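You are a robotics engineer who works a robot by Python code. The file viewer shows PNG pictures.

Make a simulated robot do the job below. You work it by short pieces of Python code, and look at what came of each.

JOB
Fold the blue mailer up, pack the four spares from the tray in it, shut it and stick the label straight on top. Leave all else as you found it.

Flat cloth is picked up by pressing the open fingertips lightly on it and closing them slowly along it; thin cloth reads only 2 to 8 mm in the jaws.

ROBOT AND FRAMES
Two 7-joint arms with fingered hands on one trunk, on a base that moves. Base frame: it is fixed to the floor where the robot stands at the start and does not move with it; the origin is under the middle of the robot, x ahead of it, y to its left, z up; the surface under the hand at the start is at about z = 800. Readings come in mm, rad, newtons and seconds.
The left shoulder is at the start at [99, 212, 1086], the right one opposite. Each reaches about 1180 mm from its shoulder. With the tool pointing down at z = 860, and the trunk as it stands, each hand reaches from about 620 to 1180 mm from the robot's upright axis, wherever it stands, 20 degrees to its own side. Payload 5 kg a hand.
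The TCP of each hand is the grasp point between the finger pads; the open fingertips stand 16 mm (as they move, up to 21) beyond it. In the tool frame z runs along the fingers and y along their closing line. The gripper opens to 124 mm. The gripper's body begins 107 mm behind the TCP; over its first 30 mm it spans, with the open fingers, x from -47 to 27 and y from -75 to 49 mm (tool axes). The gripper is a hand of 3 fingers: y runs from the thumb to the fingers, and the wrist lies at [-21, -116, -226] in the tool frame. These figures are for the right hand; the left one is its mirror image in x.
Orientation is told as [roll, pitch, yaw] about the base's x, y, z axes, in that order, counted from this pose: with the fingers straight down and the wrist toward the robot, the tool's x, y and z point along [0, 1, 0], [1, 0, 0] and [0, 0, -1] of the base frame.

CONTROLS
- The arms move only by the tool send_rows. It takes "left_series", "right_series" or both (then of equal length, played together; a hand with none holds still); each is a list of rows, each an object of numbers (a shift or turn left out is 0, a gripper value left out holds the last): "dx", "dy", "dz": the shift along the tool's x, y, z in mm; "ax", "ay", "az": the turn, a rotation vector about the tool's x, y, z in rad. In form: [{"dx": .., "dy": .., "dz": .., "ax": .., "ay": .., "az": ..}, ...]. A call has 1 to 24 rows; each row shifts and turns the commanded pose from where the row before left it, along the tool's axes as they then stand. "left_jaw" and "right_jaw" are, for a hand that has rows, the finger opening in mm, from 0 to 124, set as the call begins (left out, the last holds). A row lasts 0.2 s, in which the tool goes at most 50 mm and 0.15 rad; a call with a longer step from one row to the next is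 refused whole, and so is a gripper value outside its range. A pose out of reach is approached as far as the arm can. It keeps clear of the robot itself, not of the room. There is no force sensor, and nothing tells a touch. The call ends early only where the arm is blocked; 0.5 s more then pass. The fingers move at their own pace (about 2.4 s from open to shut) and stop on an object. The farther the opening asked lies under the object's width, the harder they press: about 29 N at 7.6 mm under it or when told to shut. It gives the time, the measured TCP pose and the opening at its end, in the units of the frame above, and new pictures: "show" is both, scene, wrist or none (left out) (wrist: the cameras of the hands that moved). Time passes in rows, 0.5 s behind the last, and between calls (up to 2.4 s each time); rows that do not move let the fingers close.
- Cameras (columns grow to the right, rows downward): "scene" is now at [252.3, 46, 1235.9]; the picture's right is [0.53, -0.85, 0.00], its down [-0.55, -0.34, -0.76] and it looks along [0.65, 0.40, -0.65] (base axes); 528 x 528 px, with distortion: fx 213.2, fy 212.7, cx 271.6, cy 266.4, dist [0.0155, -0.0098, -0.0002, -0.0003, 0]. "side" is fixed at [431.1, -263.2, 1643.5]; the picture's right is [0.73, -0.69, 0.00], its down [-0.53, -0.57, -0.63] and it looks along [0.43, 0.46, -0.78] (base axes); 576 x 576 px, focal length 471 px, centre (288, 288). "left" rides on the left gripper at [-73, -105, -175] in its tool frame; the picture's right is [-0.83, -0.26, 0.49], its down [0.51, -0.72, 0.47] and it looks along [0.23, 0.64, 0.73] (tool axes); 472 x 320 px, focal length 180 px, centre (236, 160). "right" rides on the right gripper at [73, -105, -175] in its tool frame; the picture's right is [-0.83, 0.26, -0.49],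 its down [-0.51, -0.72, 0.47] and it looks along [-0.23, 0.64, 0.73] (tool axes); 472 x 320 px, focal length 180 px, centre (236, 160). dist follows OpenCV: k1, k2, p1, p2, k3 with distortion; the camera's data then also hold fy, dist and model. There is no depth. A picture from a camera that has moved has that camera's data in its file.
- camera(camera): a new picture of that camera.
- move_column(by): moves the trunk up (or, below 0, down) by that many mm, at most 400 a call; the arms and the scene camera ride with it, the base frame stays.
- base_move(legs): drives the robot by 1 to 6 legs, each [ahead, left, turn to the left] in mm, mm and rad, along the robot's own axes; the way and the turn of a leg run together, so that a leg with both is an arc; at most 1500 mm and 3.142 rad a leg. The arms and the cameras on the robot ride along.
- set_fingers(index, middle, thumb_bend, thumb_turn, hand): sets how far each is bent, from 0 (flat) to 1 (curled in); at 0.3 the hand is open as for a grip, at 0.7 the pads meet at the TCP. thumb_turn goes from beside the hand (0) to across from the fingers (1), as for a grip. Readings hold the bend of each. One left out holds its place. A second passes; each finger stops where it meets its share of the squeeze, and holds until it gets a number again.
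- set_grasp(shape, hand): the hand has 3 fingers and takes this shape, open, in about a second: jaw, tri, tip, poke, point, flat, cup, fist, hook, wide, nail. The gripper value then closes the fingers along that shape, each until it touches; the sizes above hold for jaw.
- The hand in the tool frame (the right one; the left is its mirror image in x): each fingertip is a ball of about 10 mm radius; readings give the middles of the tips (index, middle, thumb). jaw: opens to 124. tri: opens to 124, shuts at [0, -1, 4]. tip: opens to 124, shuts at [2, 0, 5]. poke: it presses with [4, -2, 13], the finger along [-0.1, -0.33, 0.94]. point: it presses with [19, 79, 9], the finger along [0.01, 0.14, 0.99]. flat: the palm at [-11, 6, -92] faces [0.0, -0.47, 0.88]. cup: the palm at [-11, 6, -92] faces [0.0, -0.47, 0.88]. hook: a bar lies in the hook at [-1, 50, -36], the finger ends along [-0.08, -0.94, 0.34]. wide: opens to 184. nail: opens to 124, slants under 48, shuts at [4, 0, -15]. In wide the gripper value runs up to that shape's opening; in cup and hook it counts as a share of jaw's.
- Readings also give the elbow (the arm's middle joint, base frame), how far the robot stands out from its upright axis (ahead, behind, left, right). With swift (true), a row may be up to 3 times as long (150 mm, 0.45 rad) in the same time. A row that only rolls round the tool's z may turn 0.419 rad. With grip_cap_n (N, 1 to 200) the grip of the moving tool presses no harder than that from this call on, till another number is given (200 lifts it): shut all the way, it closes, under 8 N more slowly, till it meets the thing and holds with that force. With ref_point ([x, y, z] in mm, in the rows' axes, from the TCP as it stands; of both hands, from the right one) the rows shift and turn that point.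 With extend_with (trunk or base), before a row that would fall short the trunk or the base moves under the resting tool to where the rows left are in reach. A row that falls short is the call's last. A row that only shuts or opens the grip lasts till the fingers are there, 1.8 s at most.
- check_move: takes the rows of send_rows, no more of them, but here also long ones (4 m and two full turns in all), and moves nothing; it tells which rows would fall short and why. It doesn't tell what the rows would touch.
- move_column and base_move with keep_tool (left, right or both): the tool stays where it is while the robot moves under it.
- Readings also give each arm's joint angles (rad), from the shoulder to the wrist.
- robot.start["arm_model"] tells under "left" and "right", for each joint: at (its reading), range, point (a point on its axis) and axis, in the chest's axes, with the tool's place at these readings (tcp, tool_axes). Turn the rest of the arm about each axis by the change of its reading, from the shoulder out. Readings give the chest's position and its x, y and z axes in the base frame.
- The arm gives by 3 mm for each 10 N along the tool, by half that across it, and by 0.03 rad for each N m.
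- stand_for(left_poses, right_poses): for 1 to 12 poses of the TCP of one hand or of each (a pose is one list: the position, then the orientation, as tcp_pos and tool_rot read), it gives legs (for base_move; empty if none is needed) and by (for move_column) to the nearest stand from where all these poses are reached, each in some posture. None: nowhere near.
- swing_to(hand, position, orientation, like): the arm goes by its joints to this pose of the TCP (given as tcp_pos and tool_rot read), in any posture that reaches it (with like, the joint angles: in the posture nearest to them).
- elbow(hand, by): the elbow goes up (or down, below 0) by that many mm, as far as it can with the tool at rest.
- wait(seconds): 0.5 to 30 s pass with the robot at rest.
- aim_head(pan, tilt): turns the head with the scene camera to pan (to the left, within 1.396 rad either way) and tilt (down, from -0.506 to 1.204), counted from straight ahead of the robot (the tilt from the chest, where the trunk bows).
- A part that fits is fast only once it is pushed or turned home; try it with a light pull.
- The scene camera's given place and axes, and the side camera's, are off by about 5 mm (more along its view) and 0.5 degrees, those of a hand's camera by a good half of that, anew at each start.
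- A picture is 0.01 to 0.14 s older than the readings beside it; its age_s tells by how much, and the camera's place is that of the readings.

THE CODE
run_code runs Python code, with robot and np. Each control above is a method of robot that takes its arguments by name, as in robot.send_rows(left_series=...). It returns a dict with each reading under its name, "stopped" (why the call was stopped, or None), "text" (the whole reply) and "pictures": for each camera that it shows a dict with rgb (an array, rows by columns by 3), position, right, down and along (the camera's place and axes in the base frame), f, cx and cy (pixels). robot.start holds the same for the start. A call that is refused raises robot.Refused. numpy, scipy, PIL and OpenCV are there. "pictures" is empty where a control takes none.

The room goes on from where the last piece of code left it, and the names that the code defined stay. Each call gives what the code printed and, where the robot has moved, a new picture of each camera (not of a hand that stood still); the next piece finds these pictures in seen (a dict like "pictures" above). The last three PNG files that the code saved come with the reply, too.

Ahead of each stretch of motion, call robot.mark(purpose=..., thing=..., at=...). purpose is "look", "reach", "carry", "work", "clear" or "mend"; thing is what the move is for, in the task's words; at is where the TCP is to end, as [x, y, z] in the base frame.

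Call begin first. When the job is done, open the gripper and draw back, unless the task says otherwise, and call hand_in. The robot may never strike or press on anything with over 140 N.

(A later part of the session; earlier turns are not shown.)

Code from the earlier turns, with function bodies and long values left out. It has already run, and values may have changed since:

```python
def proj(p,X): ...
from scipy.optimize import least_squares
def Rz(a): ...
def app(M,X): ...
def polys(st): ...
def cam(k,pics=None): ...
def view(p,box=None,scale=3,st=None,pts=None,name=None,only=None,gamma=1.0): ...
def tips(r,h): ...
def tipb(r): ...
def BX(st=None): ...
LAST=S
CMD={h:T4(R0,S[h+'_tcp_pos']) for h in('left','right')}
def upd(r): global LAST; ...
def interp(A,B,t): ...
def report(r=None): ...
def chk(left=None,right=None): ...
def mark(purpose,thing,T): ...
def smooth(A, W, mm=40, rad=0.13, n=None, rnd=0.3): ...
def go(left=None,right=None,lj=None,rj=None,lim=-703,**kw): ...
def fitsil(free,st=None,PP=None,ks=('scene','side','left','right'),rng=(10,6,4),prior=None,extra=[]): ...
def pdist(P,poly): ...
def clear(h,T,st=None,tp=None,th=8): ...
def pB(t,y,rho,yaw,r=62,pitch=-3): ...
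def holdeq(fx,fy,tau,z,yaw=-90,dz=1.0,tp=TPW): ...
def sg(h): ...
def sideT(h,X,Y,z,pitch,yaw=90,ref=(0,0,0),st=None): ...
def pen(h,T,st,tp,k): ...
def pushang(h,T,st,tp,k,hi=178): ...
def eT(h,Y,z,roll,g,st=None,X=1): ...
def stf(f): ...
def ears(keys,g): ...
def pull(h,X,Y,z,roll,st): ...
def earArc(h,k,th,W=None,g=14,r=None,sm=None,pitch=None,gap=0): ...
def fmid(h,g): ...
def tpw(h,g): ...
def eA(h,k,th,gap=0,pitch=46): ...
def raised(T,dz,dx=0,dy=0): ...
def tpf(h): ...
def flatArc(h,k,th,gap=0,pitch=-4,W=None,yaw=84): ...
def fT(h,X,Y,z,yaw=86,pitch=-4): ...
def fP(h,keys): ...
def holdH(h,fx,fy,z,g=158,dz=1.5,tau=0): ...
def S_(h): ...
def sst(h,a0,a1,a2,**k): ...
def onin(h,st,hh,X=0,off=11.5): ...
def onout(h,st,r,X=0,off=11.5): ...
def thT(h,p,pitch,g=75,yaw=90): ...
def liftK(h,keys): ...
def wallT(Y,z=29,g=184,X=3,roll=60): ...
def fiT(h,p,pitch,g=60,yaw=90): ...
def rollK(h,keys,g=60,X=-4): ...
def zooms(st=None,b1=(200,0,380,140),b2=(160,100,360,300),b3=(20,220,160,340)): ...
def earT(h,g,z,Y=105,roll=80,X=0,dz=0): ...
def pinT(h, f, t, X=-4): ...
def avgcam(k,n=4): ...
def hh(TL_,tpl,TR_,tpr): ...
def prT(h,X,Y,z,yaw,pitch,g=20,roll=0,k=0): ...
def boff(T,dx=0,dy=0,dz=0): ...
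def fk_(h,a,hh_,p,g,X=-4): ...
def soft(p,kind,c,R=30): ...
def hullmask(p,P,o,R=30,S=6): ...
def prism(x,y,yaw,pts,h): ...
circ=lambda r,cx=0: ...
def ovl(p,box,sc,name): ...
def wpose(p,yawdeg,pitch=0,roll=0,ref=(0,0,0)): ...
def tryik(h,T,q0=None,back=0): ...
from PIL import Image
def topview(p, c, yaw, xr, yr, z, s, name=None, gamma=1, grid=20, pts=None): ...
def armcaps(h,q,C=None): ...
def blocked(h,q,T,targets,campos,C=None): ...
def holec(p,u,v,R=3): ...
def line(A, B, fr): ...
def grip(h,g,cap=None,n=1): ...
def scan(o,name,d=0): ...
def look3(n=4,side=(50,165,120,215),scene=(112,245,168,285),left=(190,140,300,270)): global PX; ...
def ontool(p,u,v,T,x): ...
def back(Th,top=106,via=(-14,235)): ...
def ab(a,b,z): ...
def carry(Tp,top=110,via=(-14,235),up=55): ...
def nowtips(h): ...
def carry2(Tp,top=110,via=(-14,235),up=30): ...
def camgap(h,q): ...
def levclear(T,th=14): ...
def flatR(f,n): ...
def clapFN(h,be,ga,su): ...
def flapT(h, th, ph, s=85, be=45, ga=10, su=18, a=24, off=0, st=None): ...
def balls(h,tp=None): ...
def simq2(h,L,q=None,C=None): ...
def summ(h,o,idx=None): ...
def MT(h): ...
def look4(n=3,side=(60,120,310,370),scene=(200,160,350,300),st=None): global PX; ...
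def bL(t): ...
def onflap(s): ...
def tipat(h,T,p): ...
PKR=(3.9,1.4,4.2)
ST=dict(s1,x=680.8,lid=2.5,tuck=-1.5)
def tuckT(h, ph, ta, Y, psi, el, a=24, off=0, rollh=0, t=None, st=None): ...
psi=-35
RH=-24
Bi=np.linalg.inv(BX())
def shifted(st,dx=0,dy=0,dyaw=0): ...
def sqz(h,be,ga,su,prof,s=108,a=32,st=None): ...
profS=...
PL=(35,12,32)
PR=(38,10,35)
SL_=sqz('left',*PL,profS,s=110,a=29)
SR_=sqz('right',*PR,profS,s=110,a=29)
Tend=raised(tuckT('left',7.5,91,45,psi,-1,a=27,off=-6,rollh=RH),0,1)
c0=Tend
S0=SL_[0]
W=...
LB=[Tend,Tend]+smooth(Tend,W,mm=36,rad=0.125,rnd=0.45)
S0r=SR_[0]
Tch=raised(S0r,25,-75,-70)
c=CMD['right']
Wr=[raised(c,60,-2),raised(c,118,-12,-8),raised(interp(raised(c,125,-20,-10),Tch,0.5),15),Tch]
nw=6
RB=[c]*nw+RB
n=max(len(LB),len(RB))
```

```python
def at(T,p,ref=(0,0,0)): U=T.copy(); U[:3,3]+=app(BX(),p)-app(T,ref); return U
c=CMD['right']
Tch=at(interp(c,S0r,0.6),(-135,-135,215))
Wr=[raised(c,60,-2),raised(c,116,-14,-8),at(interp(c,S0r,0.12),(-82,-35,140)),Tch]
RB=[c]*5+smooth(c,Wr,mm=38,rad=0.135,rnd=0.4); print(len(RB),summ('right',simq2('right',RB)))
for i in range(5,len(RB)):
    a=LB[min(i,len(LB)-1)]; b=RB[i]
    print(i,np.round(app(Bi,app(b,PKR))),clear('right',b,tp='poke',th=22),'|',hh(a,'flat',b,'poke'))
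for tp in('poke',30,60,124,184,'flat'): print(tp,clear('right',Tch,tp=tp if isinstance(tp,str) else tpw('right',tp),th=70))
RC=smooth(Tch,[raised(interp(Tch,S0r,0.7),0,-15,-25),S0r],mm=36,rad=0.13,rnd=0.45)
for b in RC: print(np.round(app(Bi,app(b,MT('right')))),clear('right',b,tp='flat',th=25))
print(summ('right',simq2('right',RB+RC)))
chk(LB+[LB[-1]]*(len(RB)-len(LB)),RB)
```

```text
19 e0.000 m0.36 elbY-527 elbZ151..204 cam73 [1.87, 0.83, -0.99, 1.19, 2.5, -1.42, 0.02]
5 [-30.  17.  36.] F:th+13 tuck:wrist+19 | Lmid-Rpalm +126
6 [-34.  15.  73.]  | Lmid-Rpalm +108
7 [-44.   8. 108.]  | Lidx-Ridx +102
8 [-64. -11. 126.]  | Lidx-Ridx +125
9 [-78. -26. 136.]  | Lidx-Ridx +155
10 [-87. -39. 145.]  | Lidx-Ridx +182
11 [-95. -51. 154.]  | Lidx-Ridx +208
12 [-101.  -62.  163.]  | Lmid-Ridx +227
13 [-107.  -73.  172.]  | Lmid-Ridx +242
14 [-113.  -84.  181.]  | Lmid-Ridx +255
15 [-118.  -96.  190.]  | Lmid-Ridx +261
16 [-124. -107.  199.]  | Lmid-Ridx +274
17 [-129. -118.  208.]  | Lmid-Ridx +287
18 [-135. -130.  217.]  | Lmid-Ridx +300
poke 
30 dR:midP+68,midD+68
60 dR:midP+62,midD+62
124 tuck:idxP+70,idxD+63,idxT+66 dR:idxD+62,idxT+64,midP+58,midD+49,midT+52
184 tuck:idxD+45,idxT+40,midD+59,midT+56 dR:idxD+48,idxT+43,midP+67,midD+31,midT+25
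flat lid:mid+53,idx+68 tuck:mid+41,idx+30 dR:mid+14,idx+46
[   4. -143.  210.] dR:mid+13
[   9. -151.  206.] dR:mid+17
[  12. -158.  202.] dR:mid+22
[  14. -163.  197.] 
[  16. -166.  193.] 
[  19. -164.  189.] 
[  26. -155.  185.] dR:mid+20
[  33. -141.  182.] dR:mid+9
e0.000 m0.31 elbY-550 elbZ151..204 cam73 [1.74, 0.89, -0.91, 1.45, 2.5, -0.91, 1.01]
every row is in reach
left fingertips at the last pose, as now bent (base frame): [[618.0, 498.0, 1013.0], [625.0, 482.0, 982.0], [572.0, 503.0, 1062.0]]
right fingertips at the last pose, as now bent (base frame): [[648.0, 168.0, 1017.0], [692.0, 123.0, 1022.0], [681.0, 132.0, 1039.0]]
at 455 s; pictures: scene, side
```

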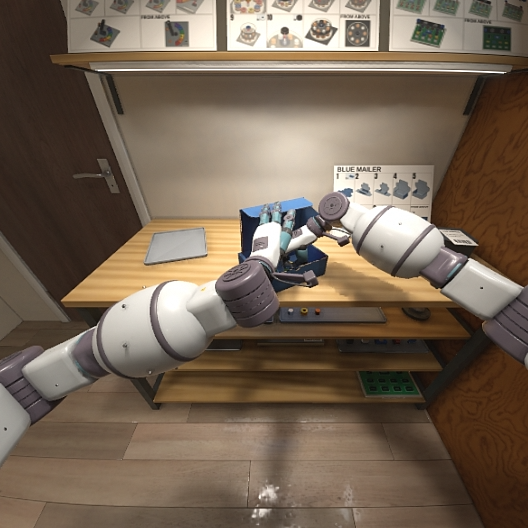

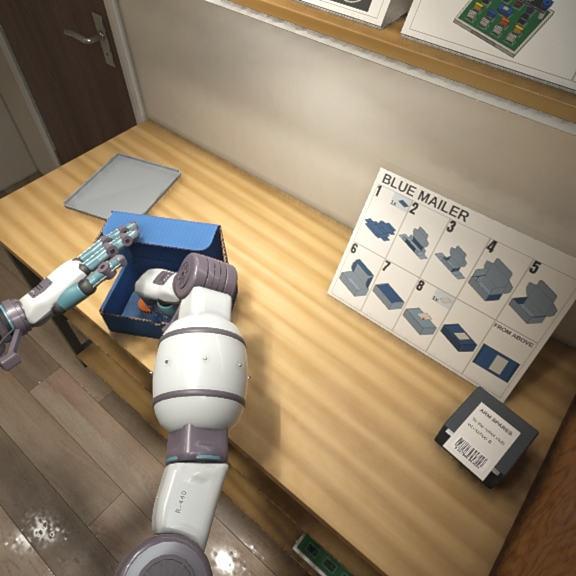

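```python
mark('work','tuck flap of the blue mailer',Tend)
go([Tend])
PX={k:avgcam(k,2) for k in ('scene','side','left','right')}
s1=fitsil(['x','y','yaw','lid','tuck'],st=dict(ST,lid=8,tuck=96),prior={'x':2,'y':2,'yaw':.01,'lid':5,'tuck':8},rng=(5,4,3))
c0=Tend
S0=raised(SL_[0],0,0,4)
W=[tipat('left',interp(c0,S0,0.08),(16,50,260)),tipat('left',interp(c0,S0,0.25),(14,82,292)),tipat('left',interp(c0,S0,0.55),(14,152,276)),tipat('left',interp(c0,S0,0.9),(26,160,205)),S0]
LB=smooth(Tend,W,mm=36,rad=0.125,rnd=0.45)
c=CMD['right']; Tch=at(interp(c,S0r,0.6),(-148,-160,212))
Wr=[raised(c,60,-2),raised(c,116,-14,-8),at(interp(c,S0r,0.12),(-82,-35,140)),Tch]
RB=[c]*4+smooth(c,Wr,mm=38,rad=0.135,rnd=0.4)
print(len(LB),len(RB),clear('right',Tch,tp='flat',th=60))
mark('reach','dust flaps of the blue mailer',S0)
go(LB,RB)
report()
look4(st=ST,side=(60,120,310,370))
s1=fitsil(['x','y','yaw','lid','tuck','dL','dR','F'],st=ST,prior={'x':3,'y':3,'yaw':.02,'lid':5,'tuck':8,'dL':4,'dR':4,'F':3},rng=(6,4,3))
```

```text
x=680.0(0) y=352.9(0) yaw=0.636(0.004) lid=8.5(0) tuck=88.2(0) | n 437 med 0.4
14 18 tuck:idx+57 dR:mid+29,idx+54
right elbow y min/end -531 -531
right elbow now [-291. -534.  191.]
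left tcp [-64.2 108.  267.8] err [ 0.5 -1.1  1. ] [0.003 0.003 0.002] gap 0.0 q [1.15, 0.22, -0.43, 2.35, -0.0, -1.35, 2.54]
    tips(box) [[35.4, 158.5, 212.7], [33.2, 144.5, 182.2], [0.1, 188.4, 261.9]] tool [[-15.9, 119.7, -30.2], [15.0, 131.6, -24.3], [-50.7, 68.8, -57.6]] [0.0, 0.0, 0.7, 0.0]
right tcp [-148.6 -159.7  212.1] err [-0.6  0.3  0.1] [-0.001 -0.003  0.   ] gap 0.0 q [1.87, 0.85, -1.0, 1.15, 2.52, -1.46, -0.01]
    tips(box) [[-148.4, -154.5, 214.3], [-139.9, -217.5, 218.3], [-143.7, -204.0, 236.7]] tool [[3.8, 1.4, 4.0], [-14.1, -4.0, -56.9], [8.0, -4.1, -50.1]] [0.7, 0.93, 1.0, 1.0]
x=681.1(0) y=353.3(0) yaw=0.629(0.004) lid=8.4(0) tuck=39.7(1) dL=73.5(2) dR=76.5(3) F=88.7(4) | n 529 med 0.49
at 461 s; pictures: scene, right, left, side, a.png, b.png, c.png
```

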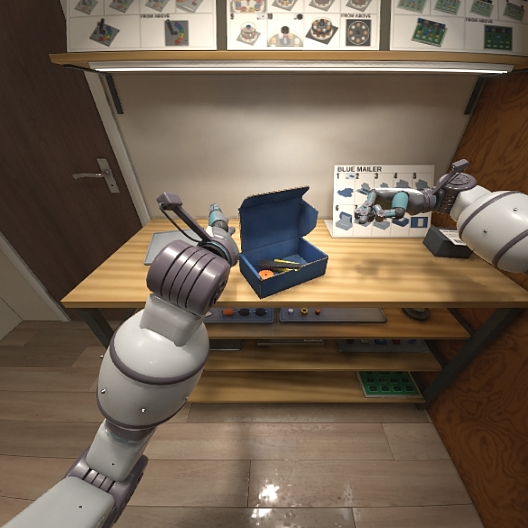

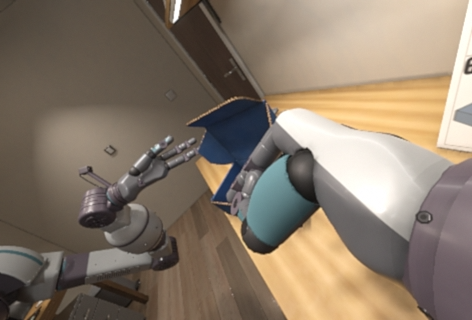

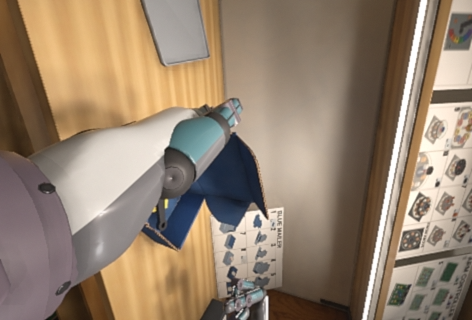

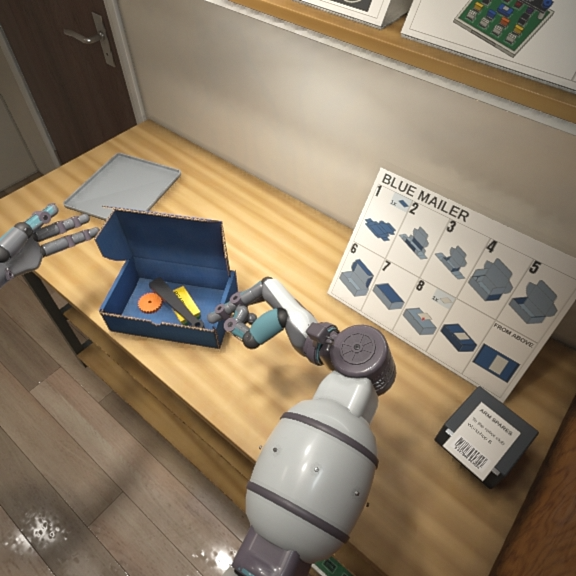

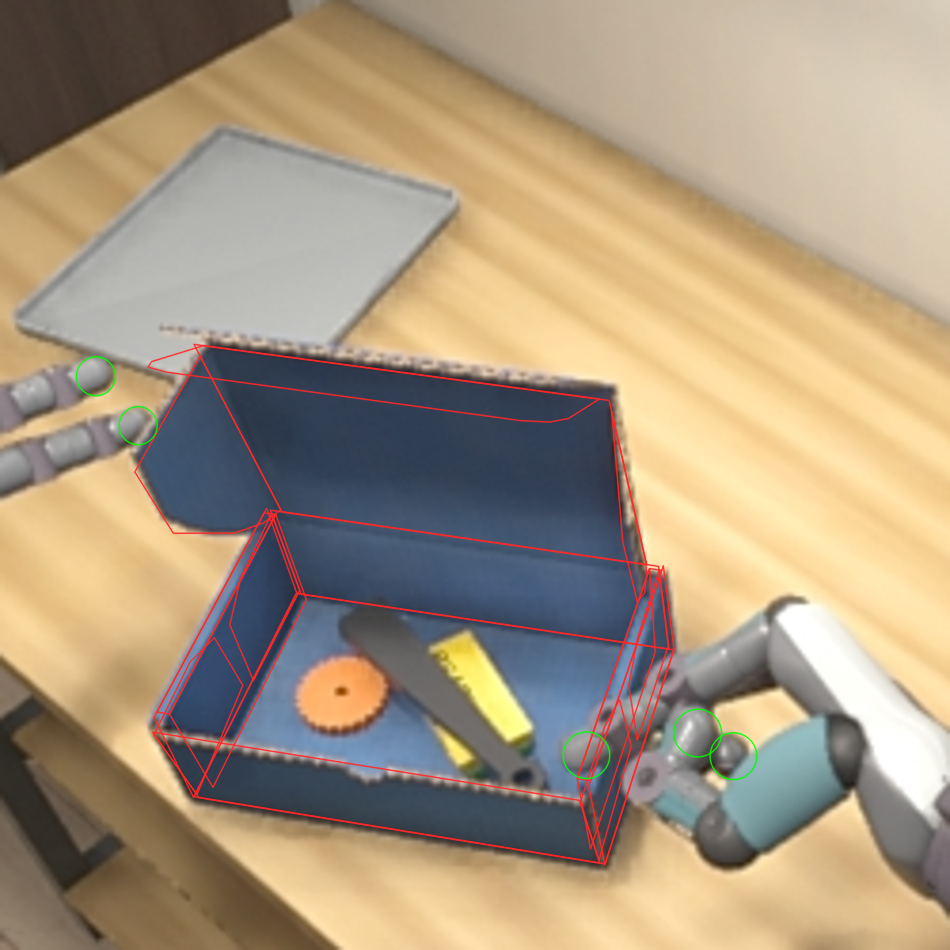

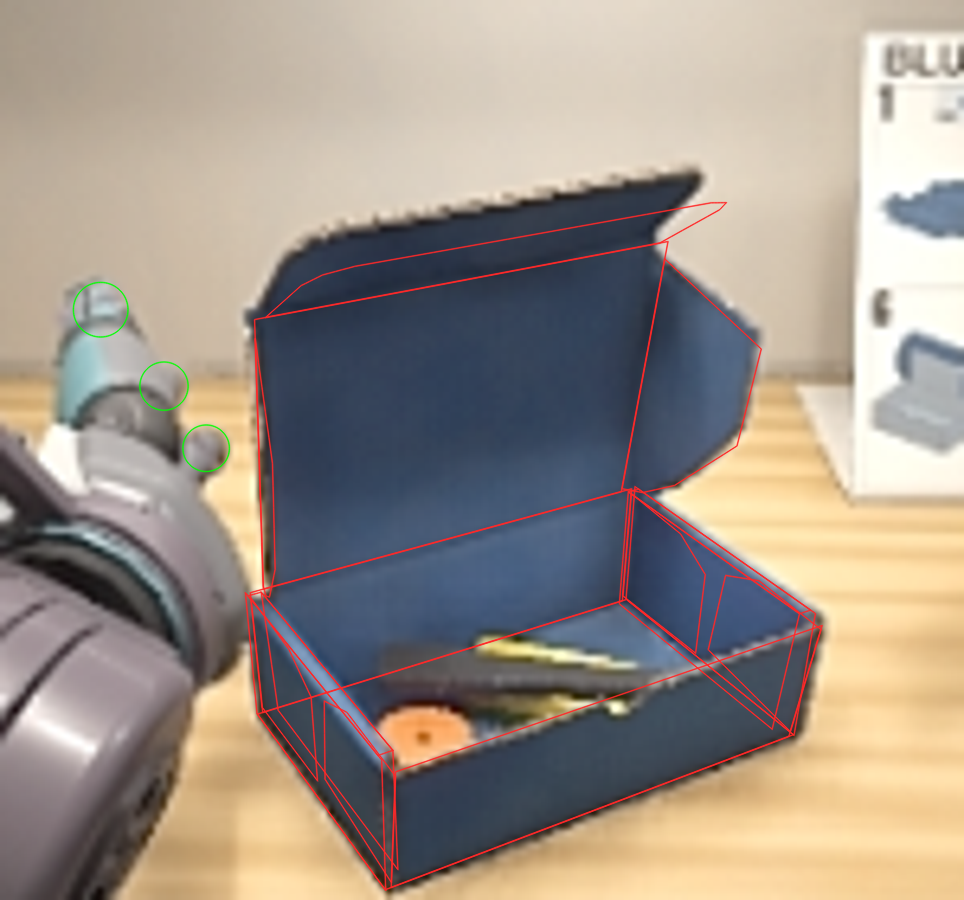

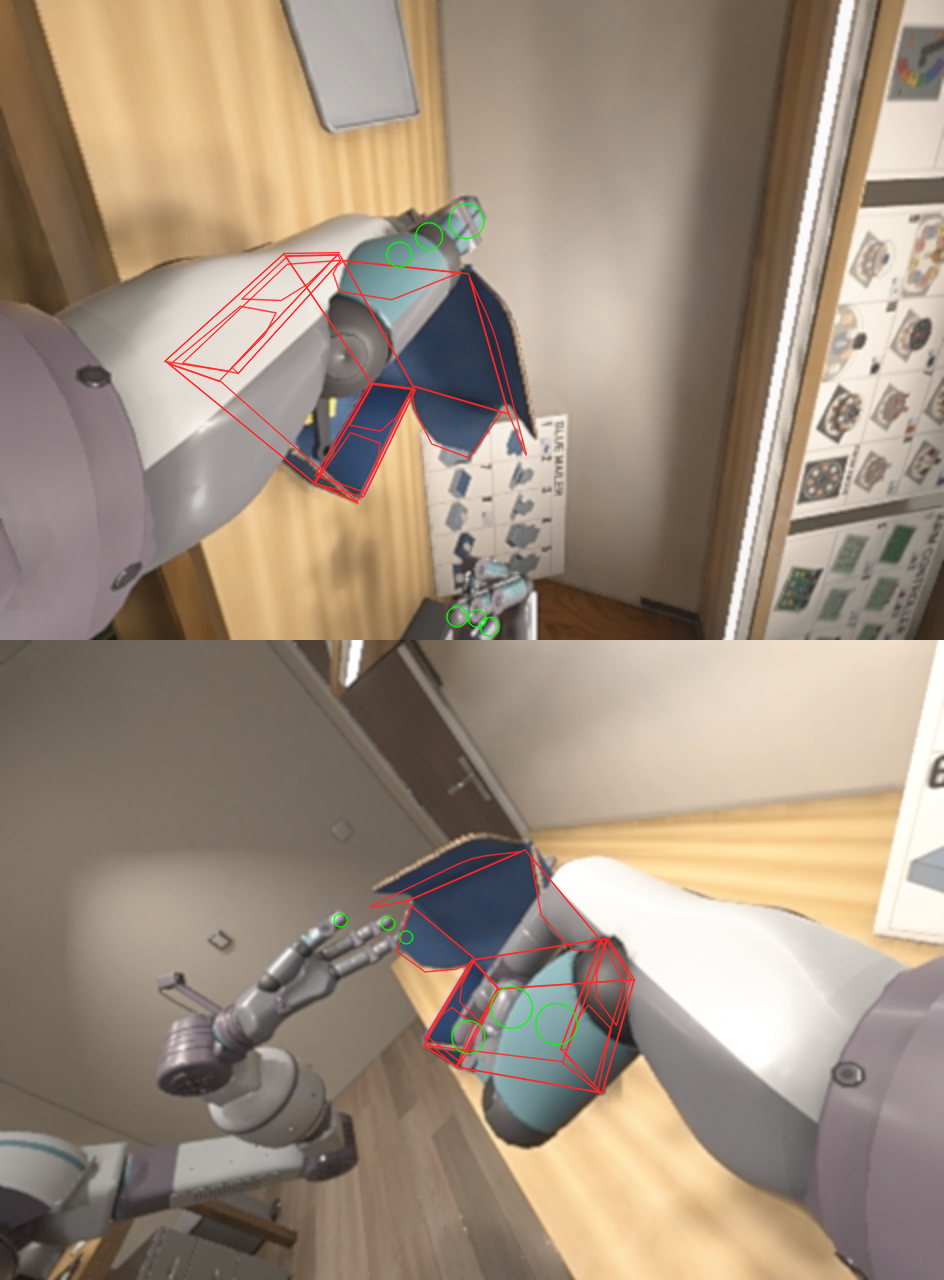

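```python
mark('reach','dust flaps of the blue mailer',S0r)
upd(robot.set_grasp(shape='flat',hand='right'))
report()
PX={k:avgcam(k,4) for k in ('scene','side','left','right')}
s1=fitsil(['x','y','yaw','lid','tuck','dL','dR'],st=dict(ST,lid=5.5,tuck=37),prior={'x':3,'y':3,'yaw':.02,'lid':3,'tuck':6,'dL':4,'dR':4},rng=(4,3,2.5))
view(cam('side',PX),(80,190,260,360),5.5,name='a.png',st=s1,pts=tipb(LAST),gamma=0.7)
view(cam('scene',PX),(205,175,345,305),7,name='b.png',st=s1,pts=tipb(LAST),gamma=0.7)
a=view(cam('left',PX),(120,100,300,280),4,st=s1,gamma=0.7,pts=tipb(LAST)); b=view(cam('right',PX),(140,80,320,260),4,st=s1,gamma=0.7,pts=tipb(LAST)); Image.fromarray(np.hstack([a,b])).save('c.png')
```

```text
left tcp [-64.1 108.  267.9] err [ 0.6 -1.2  1.1] [0.003 0.001 0.003] gap 0.0 q [1.15, 0.22, -0.43, 2.35, -0.0, -1.35, 2.54]
    tips(box) [[35.5, 158.6, 213.0], [33.4, 144.5, 182.5], [0.1, 188.4, 262.1]] tool [[-15.9, 119.7, -30.2], [15.0, 131.6, -24.3], [-50.7, 68.8, -57.6]] [0.0, 0.0, 0.7, 0.0]
right tcp [-148.3 -159.7  212.1] err [-0.3  0.3  0.1] [-0.001 -0.003  0.   ] gap 0.0 q [1.87, 0.85, -1.0, 1.15, 2.52, -1.46, -0.01]
    tips(box) [[-37.6, -151.7, 235.2], [-23.5, -152.5, 207.5], [-78.2, -179.2, 284.2]] tool [[12.8, 110.5, -22.3], [-14.9, 123.2, -16.2], [53.9, 66.3, -56.5]] [0.04, 0.05, 0.34, 0.21]
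x=681.1(0) y=353.6(0) yaw=0.628(0.003) lid=8.5(0) tuck=39.7(1) dL=73.9(2) dR=75.3(3) | n 548 med 0.47
at 462 s; pictures: scene, side, a.png, b.png, c.png
```

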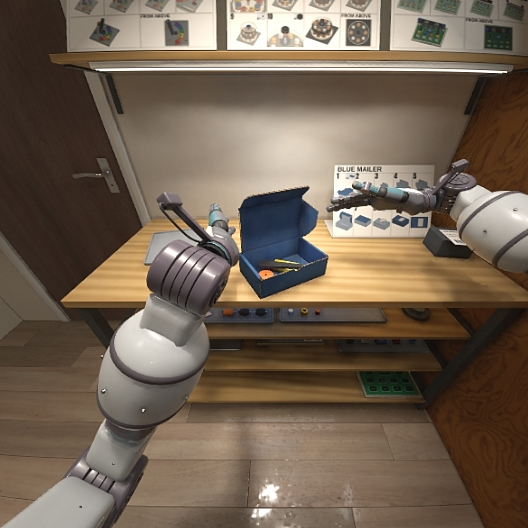

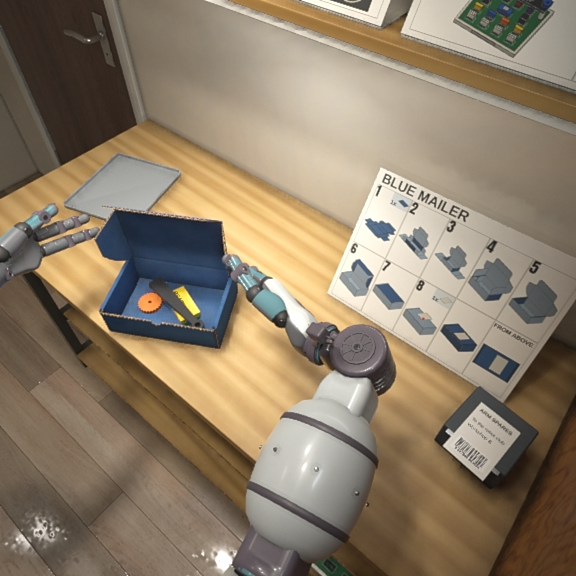

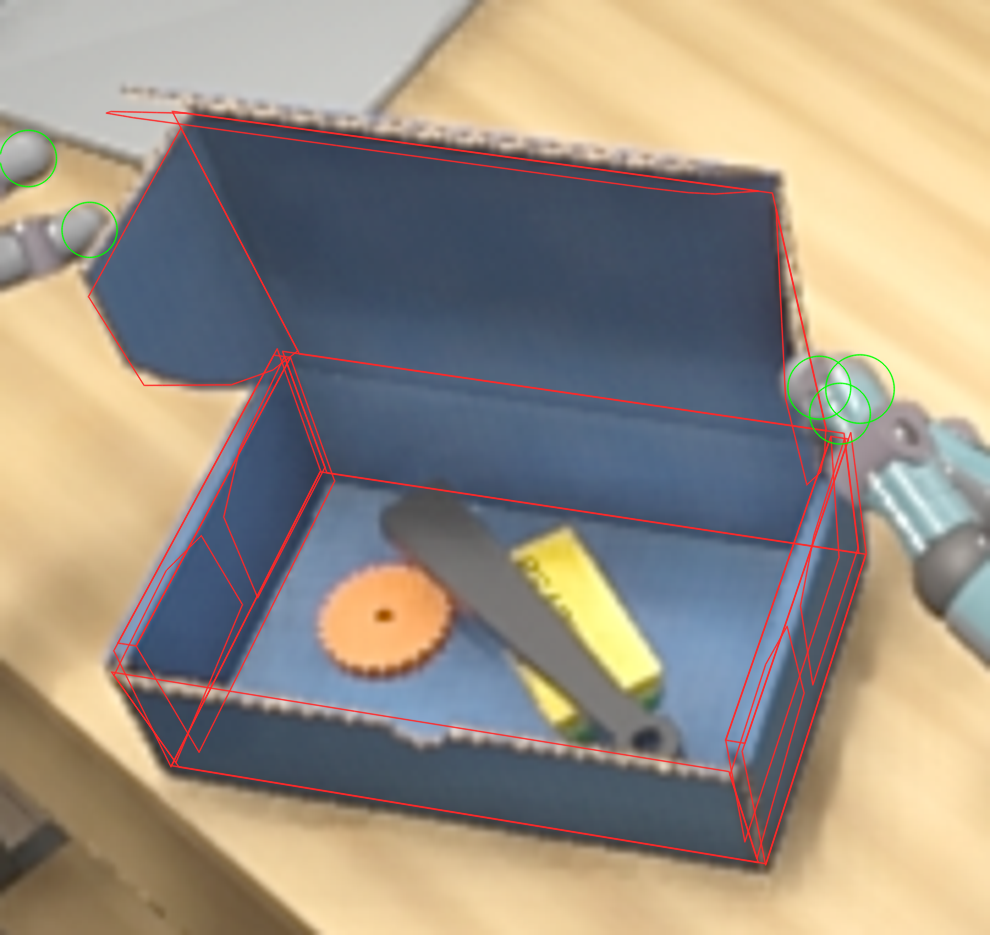

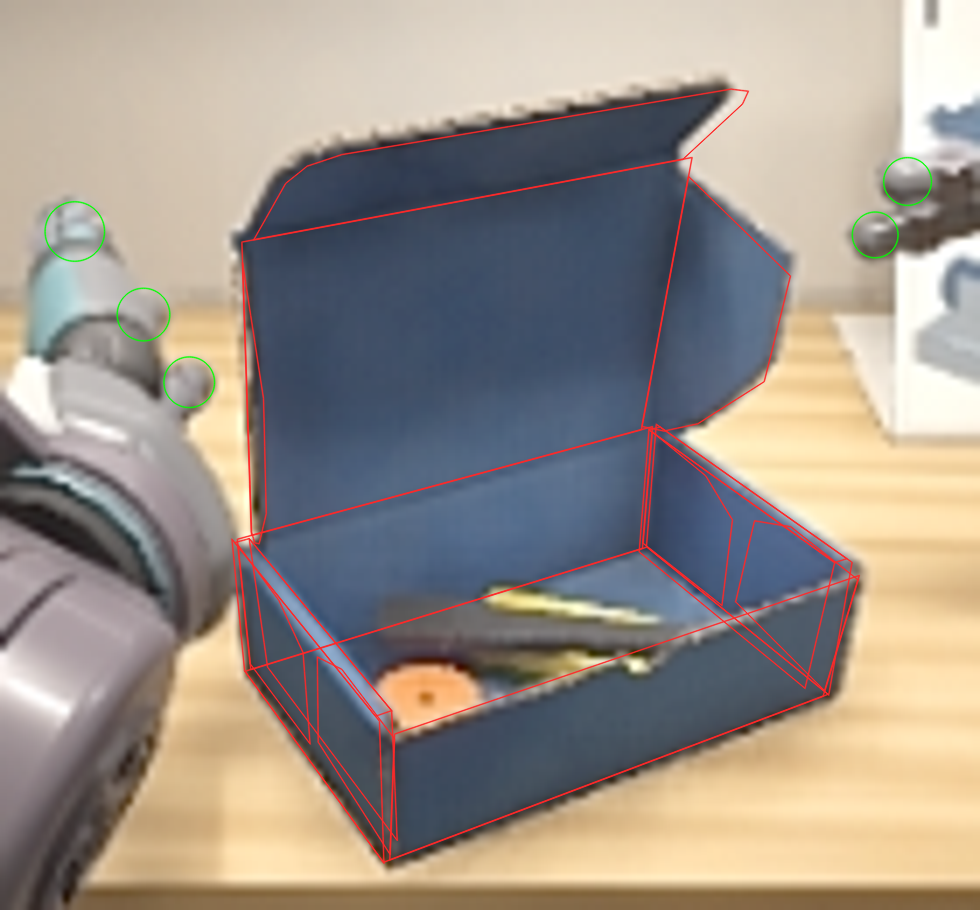

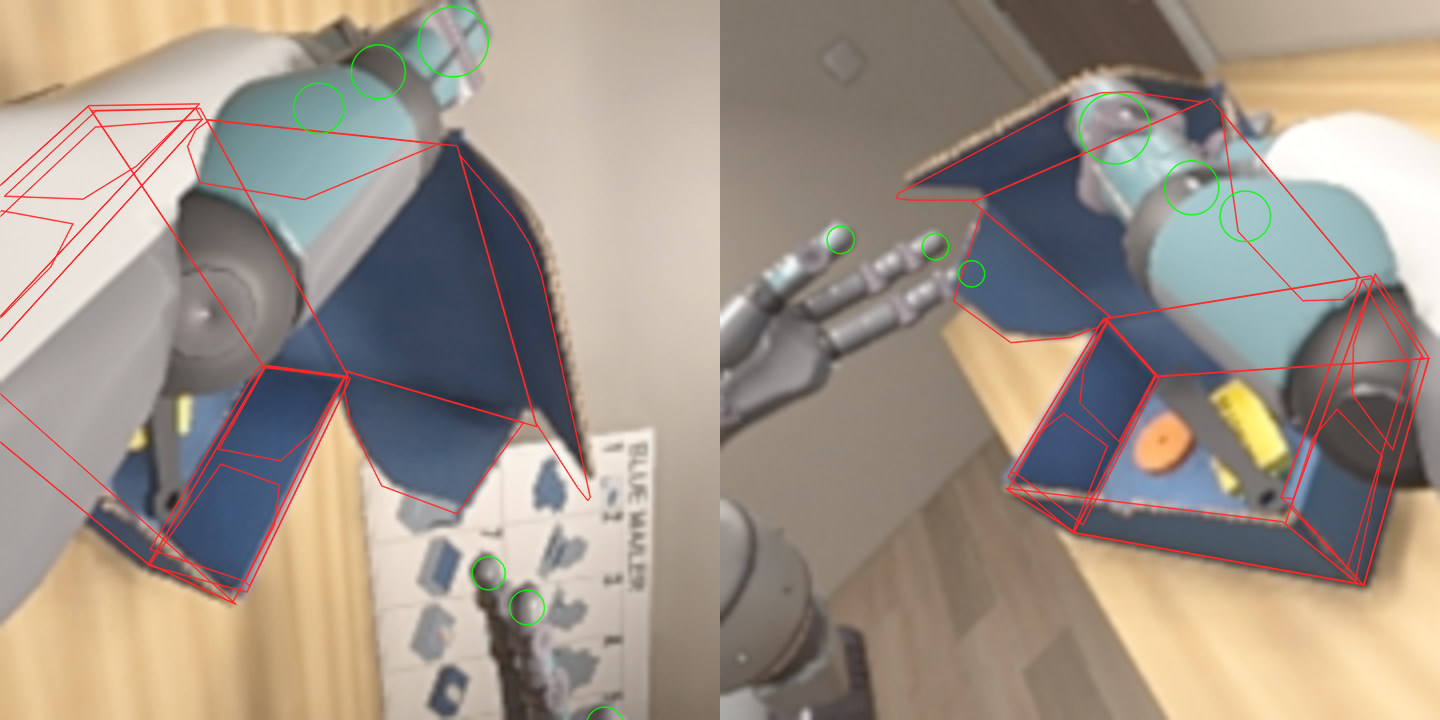

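```python
def fitpts(obs,free,st,prior):
    st=dict(st); x0=np.array([st[f] for f in free],float); sg_=np.array([prior[f] for f in free],float)
    def rs(x):
        s=dict(st,**dict(zip(free,x))); P=polys(s)
        return np.r_[np.concatenate([proj(cam(k,PX),P[pan][i])-np.array(uv) for k,pan,i,uv in obs]),(x-x0)/sg_]
    s=least_squares(rs,x0,x_scale=sg_,loss='soft_l1'); st.update({f:float(v) for f,v in zip(free,s.x)})
    print({f:round(st[f],3 if f=='yaw' else 1) for f in free}); print(np.round(s.fun[:2*len(obs)].reshape(-1,2),1).tolist()); return st
for k in('lid','tuck','dL','dR','F','B'): print(k,np.round(app(Bi,polys(s1)[k])).tolist())
```

```text
lid [[78.0, 109.0, 78.0], [55.0, 109.0, 226.0], [55.0, -110.0, 226.0], [77.0, -110.0, 78.0]]
tuck [[55.0, 104.0, 226.0], [18.0, 104.0, 260.0], [9.0, 99.0, 268.0], [5.0, 87.0, 271.0], [4.0, -87.0, 271.0], [8.0, -99.0, 268.0], [17.0, -105.0, 260.0], [55.0, -105.0, 226.0]]
dL [[77.0, 109.0, 80.0], [63.0, 113.0, 83.0], [43.0, 119.0, 95.0], [7.0, 127.0, 132.0], [-2.0, 127.0, 187.0], [57.0, 109.0, 217.0]]
dR [[77.0, -110.0, 80.0], [63.0, -113.0, 83.0], [42.0, -118.0, 95.0], [6.0, -126.0, 131.0], [-3.0, -126.0, 187.0], [56.0, -110.0, 217.0]]
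F [[-75.0, 117.0, 2.0], [-84.0, 117.0, 77.0], [-85.0, -117.0, 77.0], [-76.0, -117.0, 2.0]]
B [[78.0, 116.0, 2.0], [78.0, 116.0, 78.0], [77.0, -117.0, 78.0], [77.0, -117.0, 2.0]]
at 462 s; pictures: none, as the robot has not moved
```

```python
sd_=lambda u,v:(80+u/5.5,190+v/5.5); sc_=lambda u,v:(205+u/7,175+v/7); lf_=lambda u,v:(120+u/4,100+v/4); rt_=lambda u,v:(140+(u-720)/4,80+v/4)
obs=[('side','lid',2,sd_(779,178)),('side','tuck',2,sd_(124,92)),('side','dL',4,sd_(84,270)),('side','dL',3,sd_(133,370)),('side','F',0,sd_(174,768)),('side','F',3,sd_(765,866)),
('scene','lid',1,sc_(237,238)),('scene','lid',2,sc_(682,152)),('scene','tuck',5,sc_(727,90)),('scene','dR',4,sc_(791,258)),('scene','dR',3,sc_(771,370)),('scene','F',0,sc_(388,862)),('scene','F',3,sc_(832,695)),
('right','tuck',2,rt_(908,178)),('right','dL',4,rt_(955,285)),('right','dL',3,rt_(1005,331)),('right','lid',1,rt_(980,190)),('right','F',3,rt_(1364,585)),
('left','dR',4,lf_(465,503)),('left','dR',3,lf_(388,481)),('left','tuck',5,lf_(590,472)),('left','lid',1,lf_(458,133))]
s2=fitpts(obs,['x','y','yaw','B','lid','tuck','dL','dR'],dict(s1,lid=5.5),{'x':2,'y':2,'yaw':.01,'B':2,'lid':5,'tuck':6,'dL':3,'dR':3})
view(cam('side',PX),(80,190,260,360),5.5,name='a.png',st=s2,gamma=0.7)
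print(np.round(app(np.linalg.inv(BX(s2)),polys(s2)['lid']),1))
```

```text
{'x': 681.0, 'y': 352.5, 'yaw': 0.629, 'B': 89.4, 'lid': 5.6, 'tuck': 42.7, 'dL': 70.1, 'dR': 74.5}
[[0.4, -1.1], [-0.9, -0.4], [0.2, -0.2], [0.8, -0.7], [1.0, 0.0], [-1.0, -0.4], [-0.4, -1.0], [-0.1, -0.5], [1.2, -1.3], [-1.0, 0.2], [-1.2, -0.2], [0.6, -0.3], [-1.0, 0.1], [-1.1, 2.0], [-0.6, 0.8], [0.6, 0.7], [-0.4, 0.3], [-1.2, -0.1], [0.7, 0.5], [0.5, 0.3], [0.8, 3.2], [2.0, 0.2]]
[[  77.4  109.5   77.5]
 [  64.4  109.5  227. ]
 [  64.4 -109.5  227. ]
 [  77.4 -109.5   77.5]]
at 462 s; pictures: a.png
```

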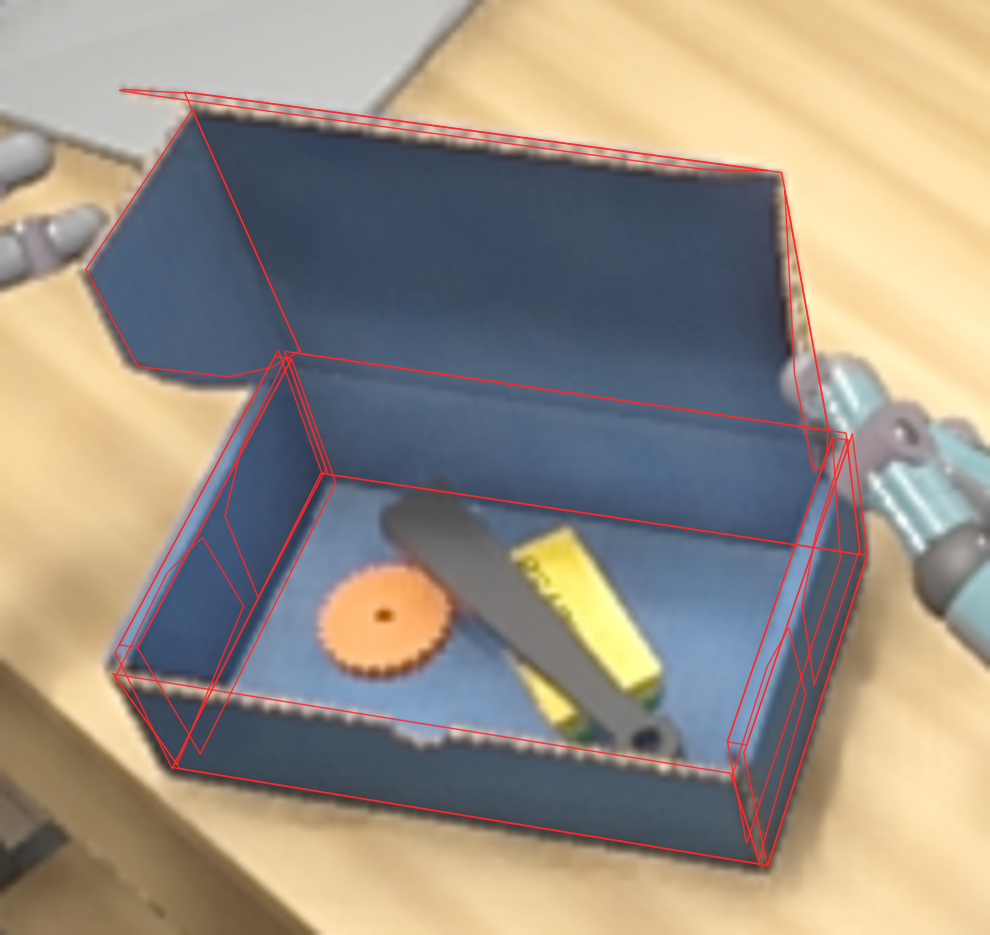

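```python
ST.update(x=681.0,y=353.0,yaw=0.629,lid=5.3,tuck=41,dL=72,dR=74.5); Bi=np.linalg.inv(BX())
profS=[(73,5.3,10,0,0),(76,5.3,0,0,0),(85,5.6,0,0,0),(94,6.5,0,0,0),(103,8,0,0,0),(104,12,0,-1,0)]
SL_=sqz('left',*PL,profS,s=110,a=28); SR_=sqz('right',*PR,profS,s=110,a=28)
RC=smooth(CMD['right'],[raised(interp(CMD['right'],SR_[0],0.7),0,-8,-16),SR_[0]],mm=36,rad=0.13,rnd=0.45)
for b in RC: print(np.round(app(Bi,app(b,MT('right')))),clear('right',b,tp='flat',th=25))
LC=[CMD['left']]*(len(RC)-2)+line(CMD['left'],SL_[0],[.5,1])
mark('reach','dust flaps of the blue mailer',SR_[0])
go(LC,RC)
report()
tl=app(Bi,tips(LAST,'left'))[1]; tr=app(Bi,tips(LAST,'right'))[1]
print(np.round(tl-app(Bi,app(SL_[0],MT('left'))),1),np.round(tr-app(Bi,app(SR_[0],MT('right'))),1))
look4(st=ST,side=(60,150,290,380))
```

```text
[  -6. -162.  208.] 
[   2. -166.  204.] 
[   9. -168.  201.] 
[  14. -169.  197.] 
[  19. -167.  193.] 
[  24. -163.  190.] 
[  31. -153.  187.] dR:mid+19
[  37. -140.  184.] dR:mid+8,idx+24
right elbow y min/end -549 -549
right elbow now [-323. -547.  162.]
left tcp [-59.7 102.3 269.2] err [ 0.5 -1.2  0.2] [0.002 0.001 0.005] gap 0.0 q [1.16, 0.22, -0.43, 2.34, -0.0, -1.34, 2.54]
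    tips(box) [[39.8, 153.0, 214.3], [37.7, 138.9, 183.8], [4.4, 182.8, 263.4]] tool [[-15.9, 119.7, -30.2], [15.0, 131.6, -24.3], [-50.7, 68.8, -57.6]] [0.0, 0.0, 0.7, 0.0]
right tcp [ -61.5 -114.5  269.2] err [-0.2 -1.5 -1.9] [ 0.002 -0.003  0.002] gap 0.0 q [1.75, 0.89, -0.93, 1.45, 2.52, -0.91, 0.99]
    tips(box) [[37.6, -151.7, 215.5], [36.8, -140.3, 182.1], [6.5, -191.9, 258.8]] tool [[16.2, 114.9, -25.2], [-15.3, 130.8, -24.2], [51.4, 68.6, -58.1]] [0.01, 0.0, 0.7, 0.0]
[ 0.6 -0.7 -0.5] [-0.4 -0.7 -2.3]
at 464 s; pictures: scene, right, left, side, a.png, b.png, c.png
```

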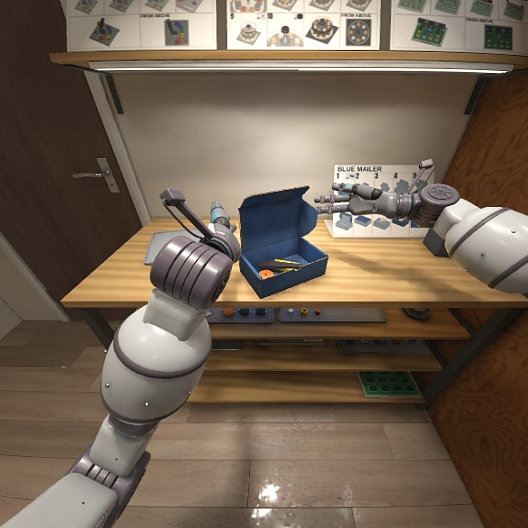

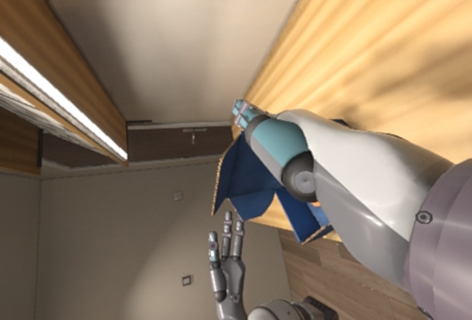

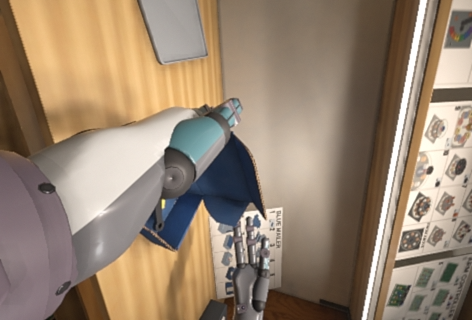

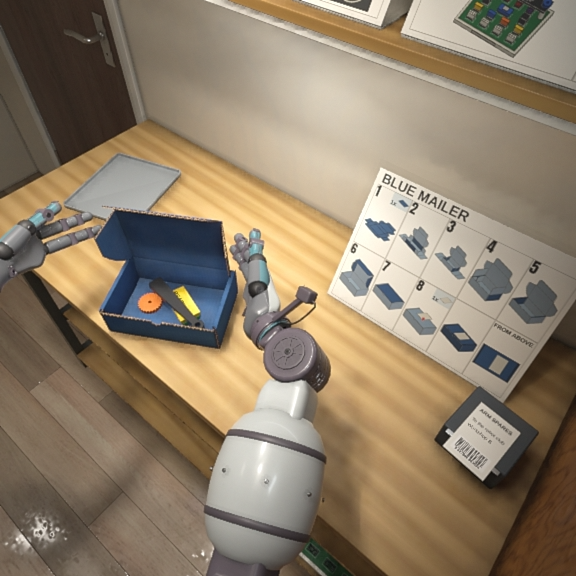

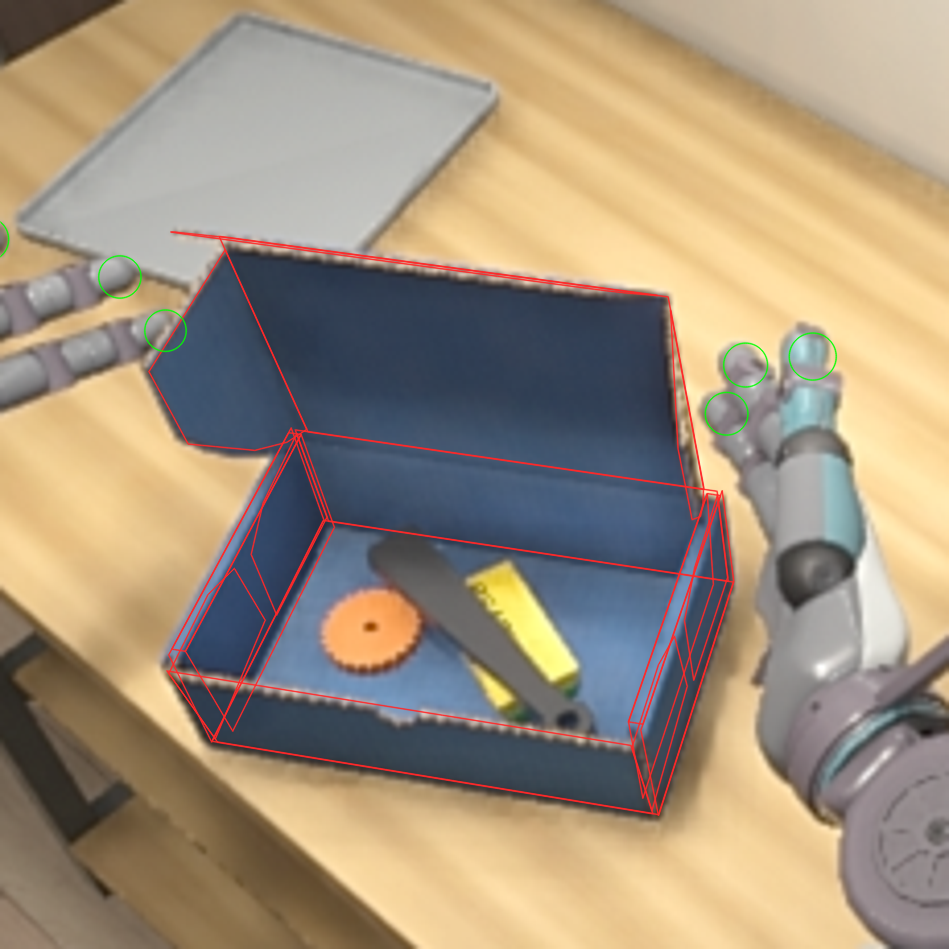

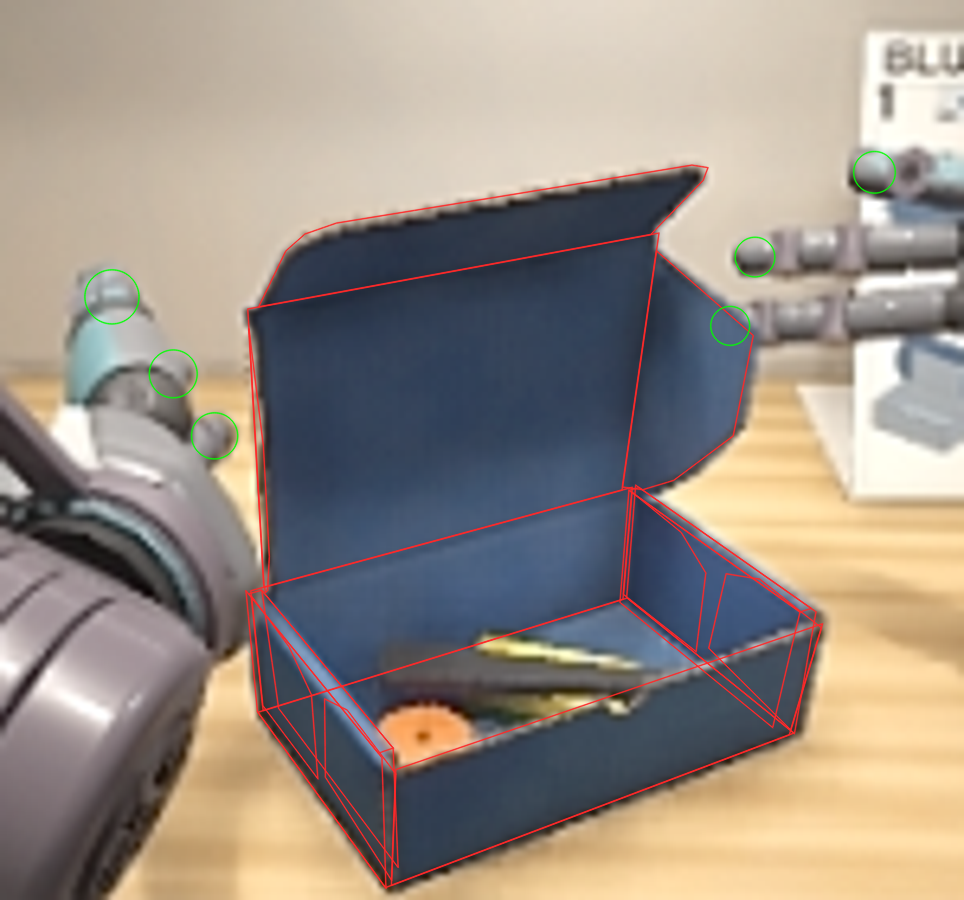

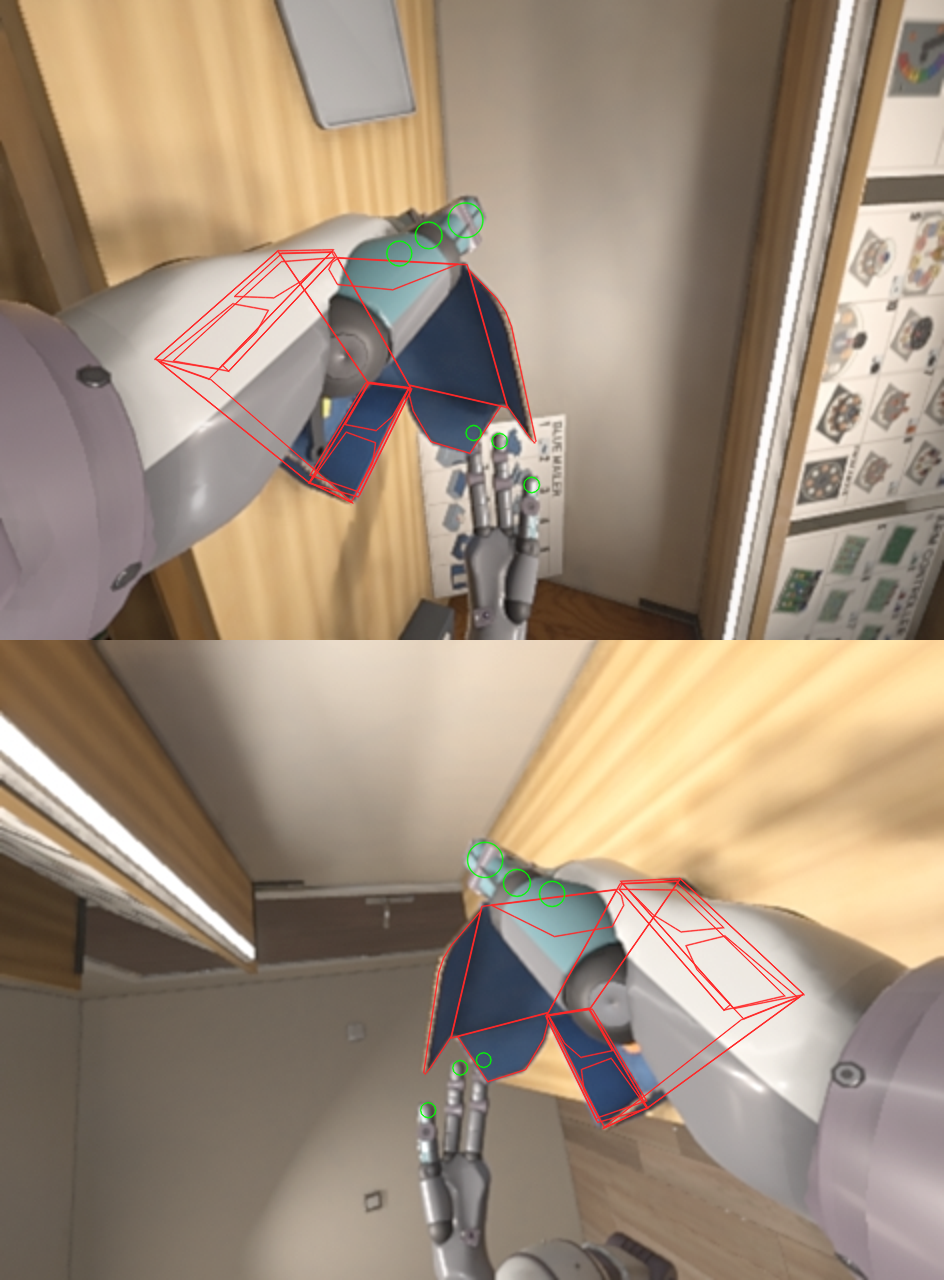

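```python
mark('work','dust flaps of the blue mailer',SR_[-1])
go(SL_[1:],[raised(T,1.5,0,0.5) for T in SR_[1:]])
report()
look4(st=dict(ST,lid=12,dL=102,dR=102),side=(60,150,290,380))
s1=fitsil(['x','y','yaw','lid','tuck','dL','dR'],st=dict(ST,lid=12,dL=100,dR=100),prior={'x':6,'y':6,'yaw':.04,'lid':4,'tuck':2,'dL':7,'dR':7},rng=(5,4,3))
```

```text
right elbow y min/end -559 -559
right elbow now [-344. -563.  158.]
left tcp [-81.1  72.9 263.7] err [ 1.  -1.5  1.9] [0.006 0.001 0.004] gap 0.0 q [1.17, 0.17, -0.5, 2.32, -0.09, -1.36, 2.56]
    tips(box) [[18.4, 123.8, 209.0], [16.4, 109.8, 178.5], [-17.0, 153.4, 258.2]] tool [[-15.9, 119.7, -30.2], [15.0, 131.6, -24.3], [-50.7, 68.8, -57.6]] [0.0, 0.0, 0.7, 0.0]
right tcp [-81.9 -85.  265.6] err [ 1.4 -1.6  0.1] [-0.004 -0.004 -0.003] gap 0.0 q [1.71, 0.94, -0.92, 1.58, 2.5, -0.83, 1.02]
    tips(box) [[17.2, -123.0, 212.3], [16.6, -111.1, 179.0], [-14.3, -162.8, 255.8]] tool [[16.2, 114.9, -25.2], [-15.3, 130.7, -23.4], [51.4, 68.6, -58.1]] [0.01, 0.0, 0.7, 0.0]
x=680.5(0) y=353.1(0) yaw=0.632(0.004) lid=13.0(0) tuck=34.8(1) dL=110.4(1) dR=111.7(1) | n 423 med 0.44
at 465 s; pictures: scene, right, left, side, a.png, b.png, c.png
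```

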